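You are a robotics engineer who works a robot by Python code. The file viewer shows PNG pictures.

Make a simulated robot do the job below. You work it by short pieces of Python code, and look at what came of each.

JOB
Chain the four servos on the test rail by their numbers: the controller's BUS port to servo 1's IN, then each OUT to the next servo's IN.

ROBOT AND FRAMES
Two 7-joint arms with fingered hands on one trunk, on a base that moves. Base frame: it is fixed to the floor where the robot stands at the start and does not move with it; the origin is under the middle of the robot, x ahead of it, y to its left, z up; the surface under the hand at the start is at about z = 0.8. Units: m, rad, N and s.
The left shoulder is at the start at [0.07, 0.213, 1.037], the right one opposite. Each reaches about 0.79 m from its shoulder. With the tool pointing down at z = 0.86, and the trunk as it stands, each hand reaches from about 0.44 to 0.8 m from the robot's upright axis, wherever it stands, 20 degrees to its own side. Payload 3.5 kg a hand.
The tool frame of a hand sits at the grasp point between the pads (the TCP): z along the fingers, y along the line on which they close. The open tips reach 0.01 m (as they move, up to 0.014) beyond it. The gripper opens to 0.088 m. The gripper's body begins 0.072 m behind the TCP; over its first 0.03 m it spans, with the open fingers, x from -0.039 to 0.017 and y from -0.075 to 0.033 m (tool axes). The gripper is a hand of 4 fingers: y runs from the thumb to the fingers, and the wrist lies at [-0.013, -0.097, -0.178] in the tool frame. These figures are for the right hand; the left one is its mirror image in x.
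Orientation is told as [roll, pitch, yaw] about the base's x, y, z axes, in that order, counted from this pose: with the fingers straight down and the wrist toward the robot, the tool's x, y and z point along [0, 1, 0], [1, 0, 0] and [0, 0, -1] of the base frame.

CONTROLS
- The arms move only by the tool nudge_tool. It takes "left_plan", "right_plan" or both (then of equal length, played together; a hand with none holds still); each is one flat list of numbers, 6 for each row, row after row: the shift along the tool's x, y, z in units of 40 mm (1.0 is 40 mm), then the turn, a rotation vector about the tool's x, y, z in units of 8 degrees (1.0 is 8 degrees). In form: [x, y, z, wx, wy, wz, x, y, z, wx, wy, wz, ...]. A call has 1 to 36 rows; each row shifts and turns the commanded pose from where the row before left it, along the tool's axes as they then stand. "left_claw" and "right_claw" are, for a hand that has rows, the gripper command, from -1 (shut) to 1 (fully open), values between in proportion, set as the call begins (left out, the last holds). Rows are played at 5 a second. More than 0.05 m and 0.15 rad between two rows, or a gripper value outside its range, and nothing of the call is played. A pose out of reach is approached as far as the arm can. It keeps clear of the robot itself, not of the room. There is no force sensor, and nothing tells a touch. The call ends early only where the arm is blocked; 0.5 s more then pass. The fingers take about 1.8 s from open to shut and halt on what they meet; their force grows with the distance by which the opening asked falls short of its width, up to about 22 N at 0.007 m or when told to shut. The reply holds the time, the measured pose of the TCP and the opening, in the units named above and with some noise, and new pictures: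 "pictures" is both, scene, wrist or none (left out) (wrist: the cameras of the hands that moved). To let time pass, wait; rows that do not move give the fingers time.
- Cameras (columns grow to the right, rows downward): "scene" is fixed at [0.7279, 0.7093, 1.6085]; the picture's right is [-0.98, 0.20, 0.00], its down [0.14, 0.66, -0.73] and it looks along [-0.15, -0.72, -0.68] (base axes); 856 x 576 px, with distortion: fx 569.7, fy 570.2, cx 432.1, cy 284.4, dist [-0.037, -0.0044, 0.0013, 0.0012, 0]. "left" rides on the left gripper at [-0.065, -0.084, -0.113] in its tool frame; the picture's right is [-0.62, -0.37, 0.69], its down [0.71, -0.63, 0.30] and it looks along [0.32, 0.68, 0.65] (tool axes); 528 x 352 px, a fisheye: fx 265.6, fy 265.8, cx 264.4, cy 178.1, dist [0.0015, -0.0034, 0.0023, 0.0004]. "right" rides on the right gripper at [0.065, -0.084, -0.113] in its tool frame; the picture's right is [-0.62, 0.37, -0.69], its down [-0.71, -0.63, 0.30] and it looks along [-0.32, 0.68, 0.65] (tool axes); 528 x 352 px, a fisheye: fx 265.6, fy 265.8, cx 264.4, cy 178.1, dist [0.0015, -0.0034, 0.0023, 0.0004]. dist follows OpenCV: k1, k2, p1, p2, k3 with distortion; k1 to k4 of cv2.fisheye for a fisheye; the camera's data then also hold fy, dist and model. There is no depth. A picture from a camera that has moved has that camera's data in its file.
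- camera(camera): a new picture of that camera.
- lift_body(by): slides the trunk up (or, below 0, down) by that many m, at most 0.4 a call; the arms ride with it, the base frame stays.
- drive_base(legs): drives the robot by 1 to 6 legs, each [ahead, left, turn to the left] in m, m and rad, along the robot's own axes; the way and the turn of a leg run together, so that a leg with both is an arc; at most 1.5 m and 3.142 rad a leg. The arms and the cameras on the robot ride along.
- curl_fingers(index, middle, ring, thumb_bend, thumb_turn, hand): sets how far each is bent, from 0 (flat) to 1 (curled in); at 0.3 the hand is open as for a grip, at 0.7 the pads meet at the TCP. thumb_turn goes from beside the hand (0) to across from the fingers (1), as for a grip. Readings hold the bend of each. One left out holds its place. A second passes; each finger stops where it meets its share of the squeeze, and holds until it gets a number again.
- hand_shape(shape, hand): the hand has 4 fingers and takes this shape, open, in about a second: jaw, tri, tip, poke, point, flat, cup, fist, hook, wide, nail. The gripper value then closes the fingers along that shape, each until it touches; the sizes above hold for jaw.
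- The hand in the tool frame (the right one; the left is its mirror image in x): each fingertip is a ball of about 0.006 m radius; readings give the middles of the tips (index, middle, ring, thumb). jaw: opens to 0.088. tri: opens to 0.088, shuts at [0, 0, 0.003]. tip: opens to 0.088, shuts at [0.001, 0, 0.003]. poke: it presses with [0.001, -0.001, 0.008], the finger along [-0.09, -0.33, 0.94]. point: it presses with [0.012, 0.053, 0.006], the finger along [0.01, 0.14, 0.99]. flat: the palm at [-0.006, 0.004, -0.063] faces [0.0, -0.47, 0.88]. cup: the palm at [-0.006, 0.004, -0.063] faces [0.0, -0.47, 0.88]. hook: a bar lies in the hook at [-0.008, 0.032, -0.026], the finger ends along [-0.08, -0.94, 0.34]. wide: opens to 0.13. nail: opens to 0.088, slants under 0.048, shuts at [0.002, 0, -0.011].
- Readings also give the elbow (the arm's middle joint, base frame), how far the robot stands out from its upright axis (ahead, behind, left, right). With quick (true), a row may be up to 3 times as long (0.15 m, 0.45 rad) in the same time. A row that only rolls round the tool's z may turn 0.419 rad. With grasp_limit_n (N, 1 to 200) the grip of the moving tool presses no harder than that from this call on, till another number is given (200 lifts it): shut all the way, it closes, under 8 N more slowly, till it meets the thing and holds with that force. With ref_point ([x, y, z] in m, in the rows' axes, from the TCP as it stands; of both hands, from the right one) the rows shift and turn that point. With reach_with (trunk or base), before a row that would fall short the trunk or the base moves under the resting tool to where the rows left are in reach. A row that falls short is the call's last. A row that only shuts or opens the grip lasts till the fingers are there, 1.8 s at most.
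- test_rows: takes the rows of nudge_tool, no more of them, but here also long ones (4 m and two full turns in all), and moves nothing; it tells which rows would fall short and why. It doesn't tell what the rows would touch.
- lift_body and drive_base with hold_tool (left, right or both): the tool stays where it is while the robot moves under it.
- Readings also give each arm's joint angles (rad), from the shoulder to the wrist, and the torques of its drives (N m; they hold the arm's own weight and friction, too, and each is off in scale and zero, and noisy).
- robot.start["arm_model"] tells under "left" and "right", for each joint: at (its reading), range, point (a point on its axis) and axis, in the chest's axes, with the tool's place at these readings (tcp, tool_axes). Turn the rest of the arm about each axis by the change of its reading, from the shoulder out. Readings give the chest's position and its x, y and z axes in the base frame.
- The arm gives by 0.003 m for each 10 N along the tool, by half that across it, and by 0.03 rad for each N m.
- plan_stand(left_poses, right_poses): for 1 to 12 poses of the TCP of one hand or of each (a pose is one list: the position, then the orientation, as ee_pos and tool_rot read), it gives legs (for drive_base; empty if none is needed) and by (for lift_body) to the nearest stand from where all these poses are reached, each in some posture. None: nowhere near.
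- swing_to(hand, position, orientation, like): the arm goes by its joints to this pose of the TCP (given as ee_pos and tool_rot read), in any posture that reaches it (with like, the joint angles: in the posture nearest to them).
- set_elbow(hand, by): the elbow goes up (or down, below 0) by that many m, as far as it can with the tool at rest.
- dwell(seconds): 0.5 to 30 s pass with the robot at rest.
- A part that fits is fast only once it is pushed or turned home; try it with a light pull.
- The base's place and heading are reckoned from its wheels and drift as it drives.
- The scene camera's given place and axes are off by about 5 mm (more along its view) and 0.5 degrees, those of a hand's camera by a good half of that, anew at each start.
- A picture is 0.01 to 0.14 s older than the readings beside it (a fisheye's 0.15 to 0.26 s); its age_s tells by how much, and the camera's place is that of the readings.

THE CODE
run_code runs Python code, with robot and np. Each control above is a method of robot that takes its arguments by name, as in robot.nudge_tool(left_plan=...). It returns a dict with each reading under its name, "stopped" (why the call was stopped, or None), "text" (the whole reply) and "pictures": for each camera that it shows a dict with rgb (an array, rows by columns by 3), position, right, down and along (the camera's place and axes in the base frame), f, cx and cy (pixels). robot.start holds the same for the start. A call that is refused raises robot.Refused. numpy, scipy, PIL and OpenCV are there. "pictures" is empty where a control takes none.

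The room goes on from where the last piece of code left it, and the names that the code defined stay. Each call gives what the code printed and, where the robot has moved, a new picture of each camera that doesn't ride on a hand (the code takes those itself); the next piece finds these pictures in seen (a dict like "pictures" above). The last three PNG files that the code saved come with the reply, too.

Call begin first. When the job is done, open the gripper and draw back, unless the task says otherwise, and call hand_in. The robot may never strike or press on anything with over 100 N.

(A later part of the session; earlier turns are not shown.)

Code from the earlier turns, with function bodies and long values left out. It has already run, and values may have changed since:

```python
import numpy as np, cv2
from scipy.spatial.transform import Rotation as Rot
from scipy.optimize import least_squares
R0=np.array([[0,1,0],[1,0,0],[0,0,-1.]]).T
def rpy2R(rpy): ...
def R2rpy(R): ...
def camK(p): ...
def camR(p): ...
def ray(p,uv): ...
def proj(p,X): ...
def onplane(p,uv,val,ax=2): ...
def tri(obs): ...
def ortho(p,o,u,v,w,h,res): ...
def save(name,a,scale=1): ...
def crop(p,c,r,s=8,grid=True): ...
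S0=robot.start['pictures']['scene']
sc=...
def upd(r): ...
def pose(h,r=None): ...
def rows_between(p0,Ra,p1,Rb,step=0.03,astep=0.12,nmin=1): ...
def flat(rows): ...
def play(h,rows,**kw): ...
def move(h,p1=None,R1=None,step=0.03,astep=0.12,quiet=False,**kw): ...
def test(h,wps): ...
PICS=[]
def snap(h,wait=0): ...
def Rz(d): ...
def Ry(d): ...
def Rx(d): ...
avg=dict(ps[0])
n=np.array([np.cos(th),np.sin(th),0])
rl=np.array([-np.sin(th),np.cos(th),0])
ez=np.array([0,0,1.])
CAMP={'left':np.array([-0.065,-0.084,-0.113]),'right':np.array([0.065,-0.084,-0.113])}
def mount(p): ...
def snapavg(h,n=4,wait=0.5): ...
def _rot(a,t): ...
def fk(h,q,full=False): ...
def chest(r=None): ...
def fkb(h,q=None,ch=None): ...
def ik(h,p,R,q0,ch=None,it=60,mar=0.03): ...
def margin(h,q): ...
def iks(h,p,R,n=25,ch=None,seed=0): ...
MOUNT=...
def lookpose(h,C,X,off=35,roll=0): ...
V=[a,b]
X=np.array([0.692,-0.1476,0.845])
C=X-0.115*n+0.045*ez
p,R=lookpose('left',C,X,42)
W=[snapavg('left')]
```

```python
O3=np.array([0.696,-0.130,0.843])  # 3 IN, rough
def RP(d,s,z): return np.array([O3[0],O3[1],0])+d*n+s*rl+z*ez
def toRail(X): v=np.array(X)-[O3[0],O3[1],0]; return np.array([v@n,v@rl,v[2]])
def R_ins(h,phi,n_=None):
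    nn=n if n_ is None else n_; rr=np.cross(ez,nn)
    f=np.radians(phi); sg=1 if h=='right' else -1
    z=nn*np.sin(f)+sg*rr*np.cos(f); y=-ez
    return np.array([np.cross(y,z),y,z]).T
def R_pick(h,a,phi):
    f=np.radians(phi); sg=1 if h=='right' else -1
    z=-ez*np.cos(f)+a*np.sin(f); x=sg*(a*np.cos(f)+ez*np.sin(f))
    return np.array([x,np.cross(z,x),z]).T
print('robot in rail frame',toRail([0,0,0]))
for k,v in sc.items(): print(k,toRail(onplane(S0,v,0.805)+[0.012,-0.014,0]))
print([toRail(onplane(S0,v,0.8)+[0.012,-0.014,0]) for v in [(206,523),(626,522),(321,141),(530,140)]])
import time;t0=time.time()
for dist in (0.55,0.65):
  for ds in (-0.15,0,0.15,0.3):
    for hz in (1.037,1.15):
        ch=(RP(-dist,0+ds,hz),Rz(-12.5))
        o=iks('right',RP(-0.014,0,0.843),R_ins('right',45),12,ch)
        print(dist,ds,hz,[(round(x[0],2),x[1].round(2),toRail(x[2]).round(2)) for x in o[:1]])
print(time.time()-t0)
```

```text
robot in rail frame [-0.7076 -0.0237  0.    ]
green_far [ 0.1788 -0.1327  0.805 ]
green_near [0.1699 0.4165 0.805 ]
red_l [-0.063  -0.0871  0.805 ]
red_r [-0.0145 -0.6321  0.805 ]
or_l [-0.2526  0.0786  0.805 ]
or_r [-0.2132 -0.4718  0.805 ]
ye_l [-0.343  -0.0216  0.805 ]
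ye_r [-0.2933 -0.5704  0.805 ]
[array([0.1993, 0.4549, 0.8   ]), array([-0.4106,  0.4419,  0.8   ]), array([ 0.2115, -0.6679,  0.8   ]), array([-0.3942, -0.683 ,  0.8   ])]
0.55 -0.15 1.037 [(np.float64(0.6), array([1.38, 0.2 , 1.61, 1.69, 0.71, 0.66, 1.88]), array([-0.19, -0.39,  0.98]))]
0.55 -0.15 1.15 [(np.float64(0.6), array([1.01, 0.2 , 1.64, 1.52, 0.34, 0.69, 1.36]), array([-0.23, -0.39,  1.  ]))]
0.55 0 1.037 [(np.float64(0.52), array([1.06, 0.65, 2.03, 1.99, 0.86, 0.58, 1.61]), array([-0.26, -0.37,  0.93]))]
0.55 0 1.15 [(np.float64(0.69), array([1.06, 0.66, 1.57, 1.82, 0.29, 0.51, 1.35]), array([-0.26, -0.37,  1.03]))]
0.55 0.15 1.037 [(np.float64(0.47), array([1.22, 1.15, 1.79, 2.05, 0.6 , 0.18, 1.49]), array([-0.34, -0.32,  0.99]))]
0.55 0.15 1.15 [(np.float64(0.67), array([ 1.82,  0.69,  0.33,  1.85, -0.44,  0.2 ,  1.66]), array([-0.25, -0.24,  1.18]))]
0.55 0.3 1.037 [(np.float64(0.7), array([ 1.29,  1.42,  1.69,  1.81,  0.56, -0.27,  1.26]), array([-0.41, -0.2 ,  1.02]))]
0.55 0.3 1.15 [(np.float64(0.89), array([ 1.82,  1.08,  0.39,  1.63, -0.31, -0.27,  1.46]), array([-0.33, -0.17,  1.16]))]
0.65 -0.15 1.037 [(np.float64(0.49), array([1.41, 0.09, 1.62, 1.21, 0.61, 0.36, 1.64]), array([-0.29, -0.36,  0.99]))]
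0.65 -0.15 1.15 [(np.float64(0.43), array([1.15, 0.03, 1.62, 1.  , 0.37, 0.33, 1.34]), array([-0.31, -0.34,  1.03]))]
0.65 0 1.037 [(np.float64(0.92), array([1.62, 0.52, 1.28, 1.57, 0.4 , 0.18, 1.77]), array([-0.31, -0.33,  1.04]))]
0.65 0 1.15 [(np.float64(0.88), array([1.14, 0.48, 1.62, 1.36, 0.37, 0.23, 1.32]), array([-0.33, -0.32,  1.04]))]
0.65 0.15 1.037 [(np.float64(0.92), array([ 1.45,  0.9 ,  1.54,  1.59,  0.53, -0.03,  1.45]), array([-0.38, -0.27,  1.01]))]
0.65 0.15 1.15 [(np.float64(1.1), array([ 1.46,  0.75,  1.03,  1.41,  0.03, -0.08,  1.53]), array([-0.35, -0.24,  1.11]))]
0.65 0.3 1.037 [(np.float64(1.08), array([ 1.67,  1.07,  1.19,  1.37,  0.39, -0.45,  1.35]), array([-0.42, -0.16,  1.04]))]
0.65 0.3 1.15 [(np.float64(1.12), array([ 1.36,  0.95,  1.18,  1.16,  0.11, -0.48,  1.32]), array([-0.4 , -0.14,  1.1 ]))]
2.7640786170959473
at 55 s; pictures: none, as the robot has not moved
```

```python
def go(h,p,R,**kw): return move(h,p,R,**kw)
p,R=pose('left')
move('left',p-0.08*n+0.03*ez,R); W.append(snapavg('left'))
for C,X,off,roll in [(RP(-0.2,0.12,0.95),RP(0,-0.03,0.845),25,0),(RP(-0.2,-0.05,0.95),RP(0,-0.1,0.845),25,30),(RP(-0.2,-0.1,1.0),RP(0,-0.05,0.845),20,45)]:
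    p,R=lookpose('left',C,X,off,roll); t=test('left',[(p,R)]); print(toRail(p),t[:60])
    if t.startswith('every'):
        move('left',p,R); W.append(snapavg('left'))
move('left',[0.5,0.2,1.05],Rz(-12)@R0)
for C,X,off,roll in [(RP(-0.25,-0.25,1.05),RP(0,-0.25,0.845),20,-40),(RP(-0.18,-0.3,0.93),RP(0,-0.3,0.845),33,0),(RP(-0.18,-0.17,0.93),RP(0,-0.19,0.845),33,0),(RP(-0.2,-0.3,0.97),RP(0,-0.1,0.845),22,0),(RP(-0.2,-0.1,1.0),RP(0,-0.25,0.845),20,-45)]:
    p,R=lookpose('right',C,X,off,roll); t=test('right',[(p,R)]); print(toRail(p),t[:60])
    if t.startswith('every'):
        move('right',p,R); W.append(snapavg('right'))
def sheet(vs,cols=3):
    ims=[v['rgb'] if isinstance(v,dict) else v for v in vs]
    while len(ims)%cols: ims.append(np.zeros_like(ims[0]))
    return np.vstack([np.hstack(ims[i:i+cols]) for i in range(0,len(ims),cols)])
save('a.png',sheet(W))
```

```text
left at [ 0.6675 -0.0276  0.9694] err mm [ 0.  -1.1 -1. ] deg [0. 0. 0.] open 0.0221 t 55.9
[-0.0612  0.0508  0.9491] every row is in reach
left fingertips at the last pose, as n
left at [ 0.6486 -0.0664  0.9469] err mm [ 1.4  0.8 -2.2] deg [-0.   0.  -0.1] open 0.0221 t 58.0
[-0.051  -0.0924  0.9434] every row is in reach
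left fingertips at the last pose, as n
left at [ 0.6279 -0.2091  0.9441] err mm [1.7 0.1 0.7] deg [ 0.   0.1 -0.2] open 0.0221 t 61.7
[-0.0537 -0.0765  0.9542] left hand would fall short: row 2 (row 2: joint 2 at its end
left at [0.4966 0.2002 1.0486] err mm [-3.4  0.2 -1.4] deg [-0.2  0.  -0.1] open 0.0221 t 65.7
[-0.1039 -0.242   0.9987] right hand would fall short: row 3 (row 3: the arm would mee
[-0.0281 -0.3279  0.9438] every row is in reach
right fingertips at the last pose, as 
right at [ 0.5943 -0.4432  0.9462] err mm [-3.3  0.8  2.4] deg [ 0.2 -0.1  0.2] open 0.0128 t 68.2
[-0.0321 -0.2145  0.9441] every row is in reach
right fingertips at the last pose, as 
right at [ 0.6233 -0.3363  0.9447] err mm [ 5.1 -3.8  0.6] deg [-0.2  0.1  0. ] open 0.0128 t 70.6
[-0.0727 -0.2122  0.9583] every row is in reach
right fingertips at the last pose, as 
right at [ 0.5771 -0.3193  0.9563] err mm [-2.   2.1 -2. ] deg [-0.2 -0.2 -0.2] open 0.0128 t 73.3
[-0.0715 -0.1806  0.9676] every row is in reach
right fingertips at the last pose, as 
right at [ 0.5886 -0.2906  0.968 ] err mm [1.5 0.2 0.4] deg [ 0.1  0.1 -0. ] open 0.0128 t 77.4
at 78 s; pictures: scene, a.png
```

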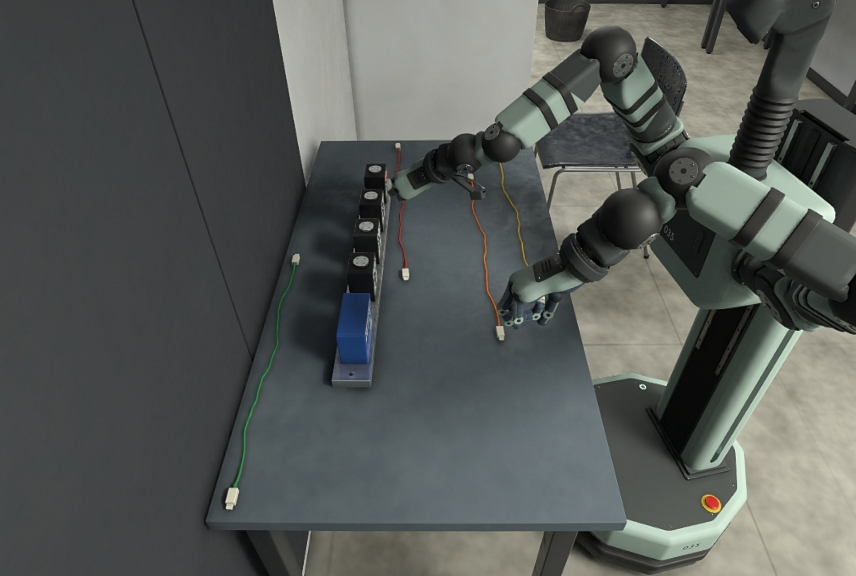

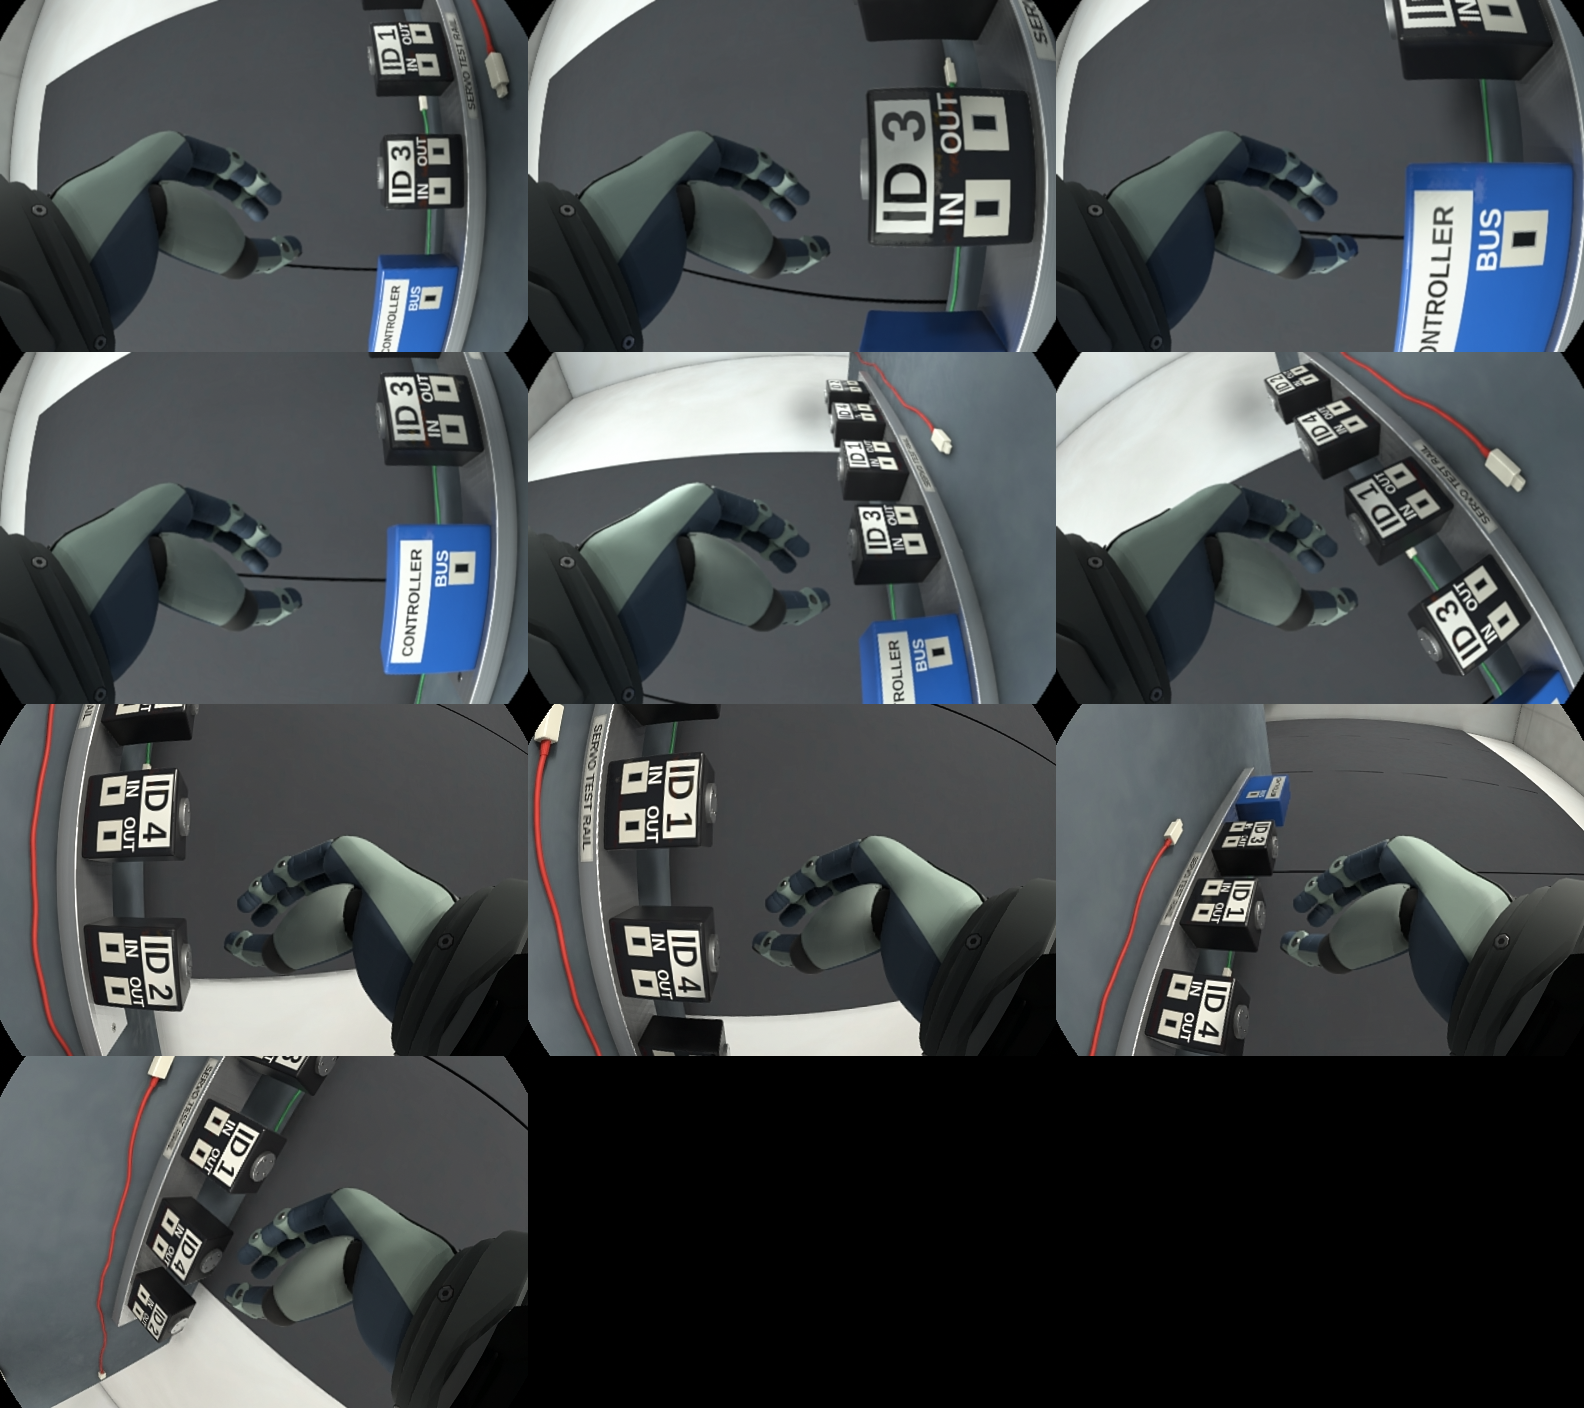

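```python
lib5=r'''
from scipy.ndimage import map_coordinates, gaussian_filter
ez=np.array([0,0,1.])
def gray(p):
    if 'g' not in p: p['g']=p['rgb'].astype(float)@[0.5,0.4,0.1]
    return p['g']
def withpose(p,pos,Rc):
    q=dict(p); q['position']=np.array(pos); q['right'],q['down'],q['along']=Rc.T; return q
def pert(p,x):
    """x: shift (mm, camera axes), turn (deg, camera axes)"""
    Rc=camR(p); return withpose(p,p['position']+Rc@x[:3]*1e-3,Rc@Rot.from_rotvec(np.radians(x[3:6])).as_matrix())
def inpic(uv,m=4): return (uv[...,0]>m)&(uv[...,0]<527-m)&(uv[...,1]>m)&(uv[...,1]<351-m)&(np.hypot(uv[...,0]-264,uv[...,1]-178)<283-m)
def findport(p,X,n_,rng=0.012):
    rr=np.cross(ez,n_); res=0.00025
    cs=np.array([X+a*0.013*rr+b*0.012*ez for a in(-1,1) for b in(-1,1)])
    if not inpic(proj(p,cs),2).all(): return None
    im=ortho(p,X,-rr,-ez,0.028+2*rng,0.026+2*rng,res).astype(np.float32)@np.float32([0.5,0.4,0.1])
    a=(np.arange(112)+.5)*res-0.014; b=(np.arange(104)+.5)*res-0.013
    A,B=np.meshgrid(a,b); T=((abs(A)<0.012)&(abs(B)<0.011)&~((abs(A)<0.0033)&(abs(B)<0.0058))).astype(np.float32)
    T=cv2.GaussianBlur(T,(0,0),2)
    m=cv2.matchTemplate(im,T,cv2.TM_CCOEFF_NORMED); j,i=np.unravel_index(m.argmax(),m.shape)
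    if i in(0,m.shape[1]-1) or j in (0,m.shape[0]-1): return None
    di=0.5*(m[j,i-1]-m[j,i+1])/(m[j,i-1]-2*m[j,i]+m[j,i+1]); dj=0.5*(m[j-1,i]-m[j+1,i])/(m[j-1,i]-2*m[j,i]+m[j+1,i])
    Y=X-rr*((i+di)*res-rng)-ez*((j+dj)*res-rng)
    return proj(p,Y),m.max(),Y
'''
open('lib5.py','w').write(lib5); exec(lib5)
names=['BUS','3IN','3OUT','1IN','1OUT','4IN','4OUT','2IN','2OUT']
s0=dict(zip(names,[0.103,0,-0.036,-0.116,-0.152,-0.232,-0.268,-0.348,-0.384]))
VW=W+[PICS[0],avg]
obs=[]
for i,v in enumerate(VW):
    out=[]
    for k in names:
        f=findport(v,RP(0,s0[k],0.843),n)
        if f and f[1]>0.72: obs.append((i,k,f[0])); out.append((k,round(float(f[1]),2),np.round(toRail(f[2])[1:]*1e3,1).tolist()))
    print(i,v['cam'],out)
```

```text
0 left [('BUS', 0.94, [98.0, 844.0]), ('3IN', 0.95, [-5.7, 845.2]), ('3OUT', 0.95, [-41.4, 845.4]), ('1IN', 0.93, [-125.7, 846.4]), ('1OUT', 0.94, [-160.9, 846.7])]
1 left [('3IN', 0.91, [-5.8, 843.3]), ('3OUT', 0.94, [-43.7, 843.8])]
2 left [('BUS', 0.86, [93.9, 841.1])]
3 left [('BUS', 0.95, [91.9, 843.4]), ('3OUT', 0.95, [-47.7, 844.8])]
4 left []
5 left [('3IN', 0.96, [-4.2, 839.4]), ('3OUT', 0.97, [-40.6, 839.9]), ('1IN', 0.96, [-126.4, 841.2]), ('1OUT', 0.96, [-162.2, 841.7])]
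6 right [('4IN', 0.91, [-229.5, 842.5]), ('4OUT', 0.89, [-264.3, 842.7]), ('2IN', 0.87, [-346.3, 843.8]), ('2OUT', 0.86, [-380.4, 844.0])]
7 right [('1IN', 0.93, [-115.6, 841.1]), ('1OUT', 0.93, [-150.9, 841.4]), ('4IN', 0.91, [-233.7, 842.6]), ('4OUT', 0.89, [-268.1, 842.8])]
8 right [('4IN', 0.96, [-225.0, 838.9]), ('4OUT', 0.95, [-260.6, 839.1])]
9 right [('1IN', 0.95, [-120.0, 833.6]), ('1OUT', 0.95, [-155.3, 834.1]), ('4IN', 0.92, [-238.4, 835.4]), ('4OUT', 0.91, [-273.0, 836.0]), ('2IN', 0.89, [-354.3, 837.4]), ('2OUT', 0.86, [-388.2, 837.8])]
10 left [('BUS', 0.89, [103.4, 841.9]), ('3IN', 0.92, [0.8, 843.3]), ('3OUT', 0.91, [-34.4, 843.7]), ('1IN', 0.91, [-117.3, 844.8]), ('1OUT', 0.9, [-151.8, 845.2]), ('4IN', 0.88, [-232.9, 846.3])]
11 left [('3IN', 0.9, [-1.9, 842.7]), ('3OUT', 0.93, [-37.4, 842.7])]
at 78 s; pictures: none, as the robot has not moved
```

```python
def railframe(x): 
    t=np.radians(x[3]); nn=np.array([np.cos(t),np.sin(t),0]); return np.array(x[:3]),nn,np.cross(ez,nn)
def unpack(x):
    fr=x[:4]; sB,pitch,gap=x[4:7]; mo={'left':x[7:13],'right':x[13:19]}; pv=x[19:].reshape(-1,6)
    s={'BUS':sB}
    for j,k in enumerate('3142'): s[k+'IN']=-j*pitch; s[k+'OUT']=-j*pitch-gap
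    return fr,s,mo,pv
def res(x):
    fr,s,mo,pv=unpack(x); o,nn,rr=railframe(fr); vs=[pert(v,mo[v['cam']]+pv[i]) for i,v in enumerate(VW)]
    r=[(proj(vs[i],o+s[k]*rr)-uv)/0.2 for i,k,uv in obs]
    return np.r_[np.ravel(r),(pv/[.8,.8,.8,.1,.1,.1]).ravel(),x[7:19]/np.tile([3,3,3,.3,.3,.3],2)]
x=np.r_[O3,-12.5,0.103,0.116,0.036,np.zeros(12+6*len(VW))]
for it in range(2):
    sol=least_squares(res,x,x_scale='jac',loss='soft_l1'); x=sol.x
    fr,s,mo,pv=unpack(x); print(fr,s,mo,np.std(sol.fun[:2*len(obs)])*0.2,len(obs)); 
    o,nn,rr=railframe(fr); obs=[]
    for i,v in enumerate(VW):
        for k in names:
            f=findport(pert(v,mo[v['cam']]+(pv[i])),o+s[k]*rr,nn)
            if f and f[1]>0.72: obs.append((i,k,f[0]))
print(pv.round(2))
ims=[ortho(pert(VW[i],mo[VW[i]['cam']]+pv[i]),o+sk*rr+0.015*ez,-rr,-ez,0.12,0.1,0.0002) for i,sk in [(1,-0.018),(3,s['BUS']+0.02)]]
save('a.png',np.hstack(ims))
```

```text
[  0.6833  -0.131    0.846  -11.7358] {'BUS': np.float64(0.09758202089801887), '3IN': np.float64(0.0), '3OUT': np.float64(-0.034010683666354784), '1IN': np.float64(-0.11486221308040406), '1OUT': np.float64(-0.14887289674675885), '4IN': np.float64(-0.22972442616080813), '4OUT': np.float64(-0.2637351098271629), '2IN': np.float64(-0.3445866392412122), '2OUT': np.float64(-0.378597322907567)} {'left': array([0.827 , 3.6458, 0.4883, 0.3116, 0.6553, 0.0849]), 'right': array([ 2.7434,  2.1639, -4.4507, -0.1862, -0.0818,  0.1498])} 0.047970034403200024 38
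[  0.6835  -0.1313   0.8457 -11.6778] {'BUS': np.float64(0.097545248604971), '3IN': np.float64(0.0), '3OUT': np.float64(-0.03402147826939615), '1IN': np.float64(-0.11502755265957465), '1OUT': np.float64(-0.14904903092897082), '4IN': np.float64(-0.2300551053191493), '4OUT': np.float64(-0.26407658358854547), '2IN': np.float64(-0.34508265797872395), '2OUT': np.float64(-0.3791041362481201)} {'left': array([0.5962, 3.532 , 0.9284, 0.3702, 0.818 , 0.0547]), 'right': array([ 2.5459,  2.8812, -4.1297, -0.1255, -0.1243,  0.1197])} 0.08463952205860396 55
[[-0.18 -0.18  0.41  0.03 -0.02  0.04]
 [ 0.71  0.14 -0.07 -0.04  0.01 -0.04]
 [-0.27 -0.19  0.35  0.01 -0.01 -0.  ]
 [ 0.05  0.7  -0.24 -0.01  0.01  0.02]
 [ 0.1  -0.54 -0.04  0.05  0.06  0.05]
 [-0.5  -0.03 -0.13  0.04 -0.05 -0.01]
 [-0.08  0.08 -0.6  -0.01 -0.02 -0.  ]
 [ 0.   -0.76 -0.03  0.01 -0.    0.02]
 [-0.3   0.76 -0.01 -0.01 -0.03 -0.03]
 [ 0.65  0.07  0.38 -0.01  0.04  0.02]
 [ 1.96  0.4   0.03 -0.06  0.08 -0.02]
 [-0.68 -0.02 -0.19  0.   -0.03 -0.03]]
at 78 s; pictures: a.png
```

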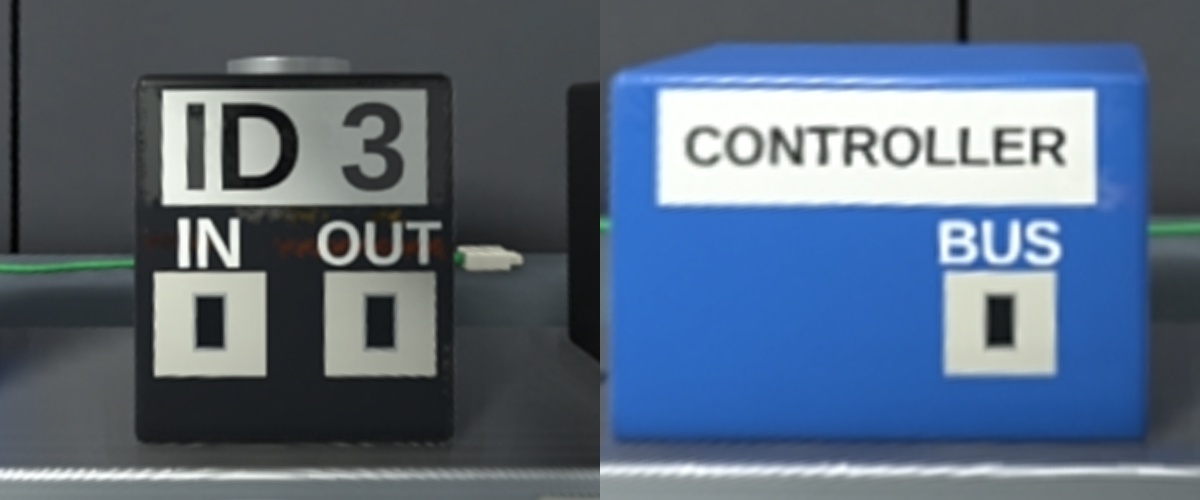

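```python
lib6=r'''
def rect_samples(cs,cz,w,h,k=7,f=0.8):
    """in face coordinates (s,z): points, outward normals"""
    P=[];N=[]
    for t in np.linspace(-f,f,k):
        P+= [(cs+t*w/2,cz+h/2),(cs+t*w/2,cz-h/2),(cs+w/2,cz+t*h/2),(cs-w/2,cz+t*h/2)]
        N+= [(0,1),(0,-1),(1,0),(-1,0)]
    return np.array(P),np.array(N,float)
def ports(g):
    s={'BUS':g[0]}
    for j,k in enumerate('3142'): s[k+'IN']=-j*g[1]; s[k+'OUT']=-j*g[1]-g[2]
    return s
def railmodel(g):
    """g: sBUS,pitch,gap,plate w,h,label w,h,z, ctl label s,w, hole w,h ; rail coords (d,s,z above port)"""
    s=ports(g);P=[];N=[];I=[]
    def add(pn,name,sg=1): P.append(pn[0]);N.append(sg*pn[1]);I.extend([name]*len(pn[0]))
    for k in s:
        add(rect_samples(s[k],0,g[3],g[4]),k)
        add(rect_samples(s[k],0,g[10],g[11],3,0.45),k+'h',-1)
    for k in '3142': add(rect_samples(s[k+'IN']-g[2]/2,g[7],g[5],g[6],9),k+'L')
    add(rect_samples(g[8],g[7],g[9],g[6],9),'CL')
    P=np.vstack(P);N=np.vstack(N);z=np.zeros((len(P),1))
    P=np.c_[z,P];N=np.c_[z,N];T=np.cross(N,[1,0,0])
    return P,T,N,np.array(I)
def imgnormal(p,P,T,N):
    uv=proj(p,P); t=proj(p,P+T*1e-4)-uv; t/=np.linalg.norm(t,axis=1)[:,None]+1e-12
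    m=np.c_[-t[:,1],t[:,0]]; s=np.sum(m*(proj(p,P+N*1e-4)-uv),1)
    return uv,m*np.where(s>=0,1,-1)[:,None]
def search(p,uv,m,w,thr=12,img=None,sign=-1):
    g=gray(p) if img is None else img; ts=np.arange(-w-1.5,w+1.51,0.25); tt=np.c_[-m[:,1],m[:,0]]
    pr=0
    for o in(-0.7,0,0.7):
        q=uv[:,None,:]+ts[None,:,None]*m[:,None,:]+o*tt[:,None,:]
        pr=pr+map_coordinates(g,[q[...,1],q[...,0]],order=1,mode='nearest')/3
    from scipy.ndimage import gaussian_filter1d
    d=gaussian_filter1d(pr,2,axis=1,order=1,mode='nearest')*4
    d=np.abs(d) if sign==0 else d*sign
    j=(d[:,6:-6]*np.exp(-0.25*(ts[6:-6]/max(w,1))**2)).argmax(1)+6; i=np.arange(len(uv))
    for _ in range(2): j=np.clip(j+(d[i,j+1]>d[i,j]).astype(int)-(d[i,j-1]>d[i,j]).astype(int),5,len(ts)-6)
    a,b,c=d[i,j-1],d[i,j],d[i,j+1]; ok=(b>thr)&(b>=a)&(b>=c)
    dj=0.5*(a-c)/np.minimum(a-2*b+c,-1e-6); t=ts[j]+0.25*np.clip(dj,-1,1)
    return uv+t[:,None]*m,ok&inpic(uv,3),b
def frameM(fr):
    t=np.radians(fr[3]); nn=np.array([np.cos(t),np.sin(t),0]); return np.array(fr[:3]),np.array([nn,np.cross(ez,nn),ez]).T
def railobs(p,fr,g,w,maxd=0.42):
    o,M=frameM(fr); P,T,N,I=railmodel(g); P=P@M.T+o
    uv,m=imgnormal(p,P,T@M.T,N@M.T); e,ok,b=search(p,uv,m,w)
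    v=P-p['position']; D=np.linalg.norm(v,axis=1); cosi=(v@M[:,0])/D
    ok&=(D<maxd)&(cosi>0.2)
    hole=np.char.endswith(I,'h'); ok&=~hole|(cosi/D>3.0)
    if 'mask' in p: ok&=~p['mask'][np.clip(uv[:,1].round().astype(int),0,351),np.clip(uv[:,0].round().astype(int),0,527)]
    idx=np.where(ok)[0]; return idx,e[idx],m[idx]
def overlay(p,pts,c,r,s=6,lines=()):
    out=crop(p,c,r,s); cx,cy=int(round(c[0])),int(round(c[1]))
    f=lambda q:(int(round(((q[0]-cx+r)*s-.5)*16)),int(round(((q[1]-cy+r)*s-.5)*16)))
    for Q,col in pts:
        for q in np.reshape(Q,(-1,2)): cv2.circle(out,f(q),24,col,-1,cv2.LINE_AA,4)
    for Q,col in lines:
        for a,b in Q: cv2.line(out,f(a),f(b),col,1,cv2.LINE_AA,4)
    return out
'''
open('lib6.py','w').write(lib6); exec(lib6)
g=np.array([0.0975,0.115,0.034,0.0224,0.021,0.053,0.0233,0.0355,0.1222,0.0875,0.0063,0.0111])
y=np.r_[fr,g,mo['left'],mo['right'],0,0,pv.ravel()]
def unp(y): return y[:4],y[4:16],{'left':y[16:22],'right':y[22:28]},{'left':y[28],'right':y[29]},y[30:].reshape(-1,6)
for w in (2,1.5):
    fr,g,mo,bias,pv=unp(y)
    OB=[railobs(pert(v,mo[v['cam']]+pv[i]),fr,g,w) for i,v in enumerate(VW)]
    def res(y):
        fr,g,mo,bias,pv=unp(y);o,M=frameM(fr);P=railmodel(g)[0]@M.T+o;r=[]
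        for i,v in enumerate(VW):
            idx,e,m=OB[i]; r.append((np.sum((proj(pert(v,mo[v['cam']]+pv[i]),P[idx])-e)*m,1)+bias[v['cam']])/0.3)
        return np.r_[np.concatenate(r),(pv/[.7,.7,.7,.08,.08,.08]).ravel(),y[16:28]/np.tile([3,3,3,.5,.5,.5],2)]
    sol=least_squares(res,y,x_scale='jac',loss='soft_l1',max_nfev=15); y=sol.x
    fr,g,mo,bias,pv=unp(y); N_=sum(len(o[0]) for o in OB)
    print(fr,g*1e3,mo,bias,N_,np.median(abs(sol.fun[:N_]))*.3*1.48)
print(pv.round(2)); cov=np.linalg.inv(sol.jac.T@sol.jac); print(np.sqrt(np.diag(cov))[:30])
```

```text
[  0.6841  -0.1319   0.8459 -11.9443] [ 97.7889 114.7548  34.0059  22.3307  20.4935  53.006   23.034   35.2268 122.6044  88.1046   5.6894  10.5968] {'left': array([1.7277, 3.4383, 0.5874, 0.4851, 0.4204, 0.1379]), 'right': array([ 2.4841,  1.9734, -3.8843, -0.3905, -0.1454,  0.1961])} {'left': np.float64(0.0955223737328745), 'right': np.float64(-0.015277912457445426)} 2907 0.13305048761699056
[  0.6841  -0.1319   0.8459 -11.9472] [ 97.8077 114.7534  34.0047  22.3359  20.4993  53.012   23.0386  35.2254 122.6269  88.1261   5.6789  10.5367] {'left': array([1.7344, 3.4248, 0.5639, 0.4802, 0.4217, 0.137 ]), 'right': array([ 2.4636,  1.9595, -3.8979, -0.3936, -0.1429,  0.1964])} {'left': np.float64(0.09371768829031019), 'right': np.float64(-0.019622716166106523)} 2913 0.13346659076862213
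[[ 0.09 -0.56  0.32 -0.05 -0.01  0.03]
 [ 0.53 -0.02  0.2   0.02 -0.05 -0.02]
 [-0.56 -0.34  0.53  0.   -0.03  0.03]
 [-0.12  0.74 -0.37 -0.04  0.03 -0.04]
 [ 0.03 -0.51 -0.53  0.07  0.05  0.23]
 [-0.2   0.39  0.29  0.07 -0.06  0.  ]
 [-0.05  0.33 -1.24  0.06 -0.01 -0.  ]
 [-0.06 -0.35 -0.14  0.04 -0.    0.  ]
 [-0.3   0.49  0.27 -0.05  0.01 -0.04]
 [ 0.7  -0.33  0.42 -0.08  0.    0.05]
 [ 2.41  0.61  0.04  0.01  0.11 -0.02]
 [-0.45 -0.01 -0.53 -0.05 -0.   -0.06]]
[0.0007 0.0007 0.0007 0.0738 0.0003 0.0004 0.0001 0.0001 0.0001 0.0002 0.0001 0.0001 0.0004 0.0003 0.     0.0001 0.6757 0.7362 0.7124 0.0794 0.0679 0.0393
 0.739  0.7415 0.8172 0.0919 0.0718 0.0486 0.0191 0.02  ]
at 78 s; pictures: none, as the robot has not moved
```

```python
lib7=r'''
def plugboxes(D):
    """plug frame: x nose direction, origin at the middle of the body's front; D: body l,w,t, nose l,w,t"""
    return [(np.array([-D[0]/2,0,0]),np.array(D[:3])/2,0.0009),(np.array([D[3]/2-0.001,0,0]),np.array([D[3]/2+0.001,D[4]/2,D[5]/2]),0.0006)]
def boxcorners(b): return b[0]+b[1]*np.array([[i,j,k] for i in(-1,1) for j in(-1,1) for k in(-1,1)])
def plugsamples(p,X,R,D,sp=0.0015):
    """silhouette samples as (box, unit coords, edge axis)"""
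    c=R.T@(p['position']-X); B=plugboxes(D); out=[]
    for bi,(bc,hs,r) in enumerate(B):
        for ax in range(3):
            i,j=[k for k in range(3) if k!=ax]
            for si in(-1,1):
                for sj in(-1,1):
                    if (si*(c[i]-bc[i])>hs[i]-r)!=(sj*(c[j]-bc[j])>hs[j]-r):
                        k=max(2,int(2*hs[ax]/sp)); f=1-0.0014/hs[ax]
                        for t in np.linspace(-f,f,k):
                            u=np.zeros(3);u[ax]=t;u[i]=si;u[j]=sj; out.append((bi,*u,ax))
    S=np.array(out); P,T,N=plugpts(p,X,R,D,S); uv=proj(p,P); keep=np.ones(len(S),bool)
    for bi in(0,1):
        hull=cv2.convexHull(proj(p,boxcorners(B[1-bi])@R.T+X).astype(np.float32))
        for k in np.where(S[:,0]==bi)[0]: keep[k]=cv2.pointPolygonTest(hull,(float(uv[k,0]),float(uv[k,1])),True)<-1.2
    return S[keep]
def plugpts(p,X,R,D,S):
    B=plugboxes(D); bi=S[:,0].astype(int); bc=np.array([b[0] for b in B])[bi]; hs=np.array([b[1] for b in B])[bi]; r=np.array([b[2] for b in B])[bi][:,None]
    T=np.eye(3)[S[:,4].astype(int)]; u=S[:,1:4]
    P=bc+u*(hs-r*(1-T)); c=R.T@(p['position']-X)
    N=np.cross(T,P-c); N/=np.linalg.norm(N,axis=1)[:,None]; N*=np.sign(np.sum(N*u*(1-T),1))[:,None]
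    return (P+r*N)@R.T+X,T@R.T,N@R.T
def whiteness(p):
    if 'wh' not in p:
        a=p['rgb'].astype(float); p['wh']=a@[0.6,0.2,0.2]
    return p['wh']
def plugobs(p,X,R,D,w,thr=8,filt=None):
    S=plugsamples(p,X,R,D); P,T,N=plugpts(p,X,R,D,S); uv,m=imgnormal(p,P,T,N)
    e,ok,b=search(p,uv,m,w,thr,whiteness(p))
    loc=(P-X)@R
    ok&=~((loc[:,0]<-D[0]+0.0015)&(np.linalg.norm(uv-proj(p,X-R[:,0]*(D[0]+0.003)),axis=1)<0.0065*p['f']/np.linalg.norm(X-p['position'])))
    if filt is not None: ok&=filt(p,P,uv,loc)
    return S[ok],e[ok],m[ok]
def pluglines(p,X,R,D):
    L=[]
    for b in plugboxes(D):
        c=proj(p,boxcorners(b)@R.T+X)
        L+=[(c[i],c[j]) for i in range(8) for j in range(i+1,8) if bin(i^j).count('1')==1]
    return L
def cal(v): return pert(v,MO[v['cam']])
'''
open('lib7.py','w').write(lib7); exec(lib7)
MO={k:v.copy() for k,v in mo.items()}; G=g.copy(); FR=fr.copy(); BIAS=bias
Vc=[cal(v) for v in V]
for nm,ob in {'top front corner':[(0,(512,160)),(1,(383.3,144)),(2,(390,144)),(3,(439.5,169.5))],'other':[(0,(518,187)),(1,(387.5,182)),(2,(389,193)),(3,(421.5,198))],'rear':[(0,(482.5,172)),(2,(365.5,143.5))]}.items():
    print(nm,tri([(Vc[i],uv) for i,uv in ob]))
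```

```text
top front corner (array([0.4573, 0.0124, 0.8095]), [array([-1.1, -0.1]), array([ 1.1, -1.3]), array([-0.1,  1.5]), array([0.1, 0.6])])
other (array([0.4706, 0.0104, 0.8093]), [array([-1.7,  0. ]), array([ 2.8, -0.8]), array([-0.4, -0.5]), array([-0.7,  1.8])])
rear (array([ 0.4541, -0.0093,  0.8096]), [array([-0.2, -0.4]), array([0.2, 0.6])])
at 78 s; pictures: none, as the robot has not moved
```

```python
D=np.array([0.023,0.0145,0.011,0.009,0.010,0.0048])
z=np.r_[0.464,0.0118,0.8045,82,D*1e3,np.zeros(24)]
def unz(z): return z[:3],Rz(z[3]),z[4:10]*1e-3,[pert(v,z[10+6*i:16+6*i]) for i,v in enumerate(Vc)]
for w in (5,4,3,2,1.5):
    X,R,D,vs=unz(z); OB=[plugobs(v,X,R,D,w) for v in vs]
    def res(z):
        X,R,D,vs=unz(z); r=[(np.sum((proj(v,plugpts(v,X,R,D,S)[0])-e)*m,1)+0.1)/0.4 for v,(S,e,m) in zip(vs,OB)]
        return np.r_[np.concatenate(r),z[10:]/np.tile([.7,.7,.7,.08,.08,.08],4)]
    sol=least_squares(res,z,x_scale='jac',loss='soft_l1',max_nfev=20); z=sol.x; print(z[:10],np.median(abs(sol.fun[:-24]))*.4*1.48,len(sol.fun))
X,R,D,vs=unz(z); print(z[10:].reshape(4,6))
save('a.png',sheet([overlay(v,[(ob[1],(255,0,0))],proj(v,X-0.006*R[:,0]),55,6,[(pluglines(v,X,R,D),(0,255,0))]) for v,ob in zip(vs,OB)],2))
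```

```text
[ 0.4642  0.0139  0.8061 81.1016 22.7023 13.1547  9.6418  7.4732  8.6634  4.4594] 0.2512319253338725 208
[ 0.4641  0.0138  0.8062 81.2235 23.1227 13.2781  9.3619  7.3851  8.789   4.535 ] 0.1766759227521261 195
[ 0.4641  0.0139  0.8063 81.2426 24.1368 13.2933  9.2874  7.3745  8.7259  4.4847] 0.18965226016705483 198
[ 0.4641  0.014   0.8064 81.207  25.4512 13.3381  9.1627  7.3367  8.7357  4.4461] 0.190259864603392 201
[ 0.4641  0.0141  0.8064 81.1492 27.5087 13.3046  9.1665  7.3157  8.8088  4.4382] 0.1925990060777309 196
[[-5.8385 -0.2982 -4.9429 -0.0187  0.0095  0.0022]
 [ 1.1407 -1.5764  0.8961  0.0026  0.0095 -0.0097]
 [-0.2249 -0.0789  0.5747 -0.0135 -0.0298 -0.0007]
 [ 0.3469  1.9027  1.1554  0.0392  0.0339  0.0439]]
at 78 s; pictures: a.png
```

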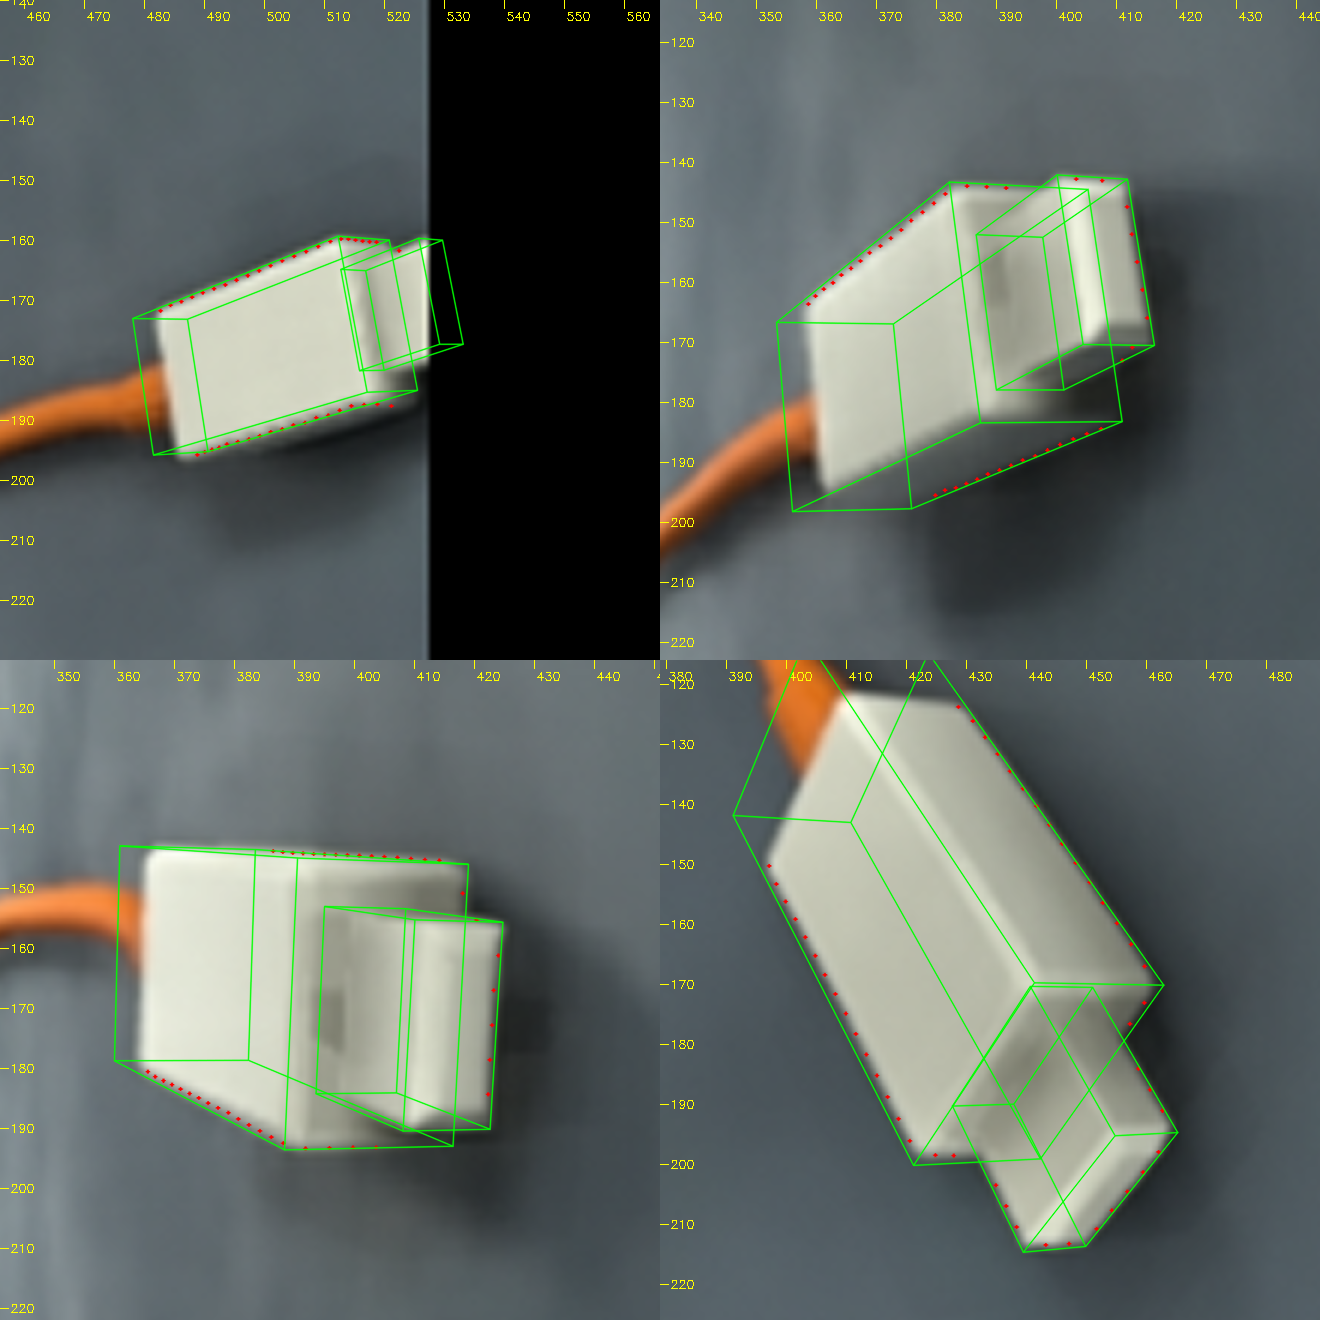

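```python
lib7=lib7.replace("<0.0065*p['f']","<0.0042*p['f']").replace("(D[0]+0.003))","(D[0]+0.002))");open('lib7.py','w').write(lib7);exec(lib7)
z=np.r_[0.464,0.0135,0.8055,81,22,14,10,7.8,9.2,4.6,np.zeros(24)]
f0=lambda p,P,uv,loc: inpic(uv,5)
for w in (5,4,3,2,1.5):
    X,R,D,vs=unz(z); OB=[plugobs(v,X,R,D,w,filt=f0) for v in vs]
    keep=[(OB[0][0][:,0]==0)&(OB[0][0][:,3]>0.99)]; OB[0]=tuple(a_[keep[0]] for a_ in OB[0])
    def res(z):
        X,R,D,vs=unz(z); r=[(np.sum((proj(v,plugpts(v,X,R,D,S)[0])-e)*m,1)+0.1)/0.5 for v,(S,e,m) in zip(vs,OB)]
        r=np.concatenate(r); r=r/(1+r**2)**.25
        return np.r_[r,z[10:]/np.tile([.7,.7,.7,.08,.08,.08],4)]
    sol=least_squares(res,z,x_scale='jac',max_nfev=20); z=sol.x; print(z[:10],np.median(abs(sol.fun[:-24]))*.5*1.48,len(sol.fun))
X,R,D,vs=unz(z); print(z[10:].reshape(4,6))
save('a.png',sheet([overlay(v,[(ob[1],(255,0,0))],proj(v,X-0.006*R[:,0]),55,5,[(pluglines(v,X,R,D),(0,255,0))]) for v,ob in zip(vs,OB)],2))
# red plug in the rail views
Xr=np.array([0.616,-0.196,0.805])
vs2=[cal(VW[i]) for i in (0,4,5,8,10,11)]
save('b.png',sheet([overlay(v,[],proj(v,Xr),30,6,[(pluglines(v,Xr,Rz(82),D),(0,255,0))]) for v in vs2],3))
```

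```text
[ 0.4641  0.0117  0.8047 81.2952 23.5323 13.7523  9.7681  7.8205  8.8737  4.193 ] 0.14994935741741489 190
[ 0.4641  0.0116  0.8047 81.2507 23.8398 13.8543  9.6278  7.6623  9.1353  4.6228] 0.16113028997503023 196
[ 0.4641  0.0117  0.8048 81.2687 23.8552 13.8619  9.5988  7.6506  9.0963  4.6248] 0.15895061058723814 201
[ 0.4641  0.0117  0.8048 81.2666 23.8996 13.8854  9.562   7.631   9.107   4.6151] 0.1601507625755413 198
[ 0.4641  0.0117  0.8047 81.2353 23.9194 13.8929  9.5612  7.6192  9.18    4.6254] 0.1625634133044275 197
[[-0.3353  0.0327  0.3591 -0.0018 -0.0178  0.0012]
 [ 0.7799 -0.4361 -0.27   -0.0055  0.0181 -0.0057]
 [-0.1062  0.0384  0.0404 -0.0155 -0.0093 -0.0023]
 [-0.3536  0.2523  0.2484  0.0246  0.0151  0.024 ]]
at 78 s; pictures: a.png, b.png
```

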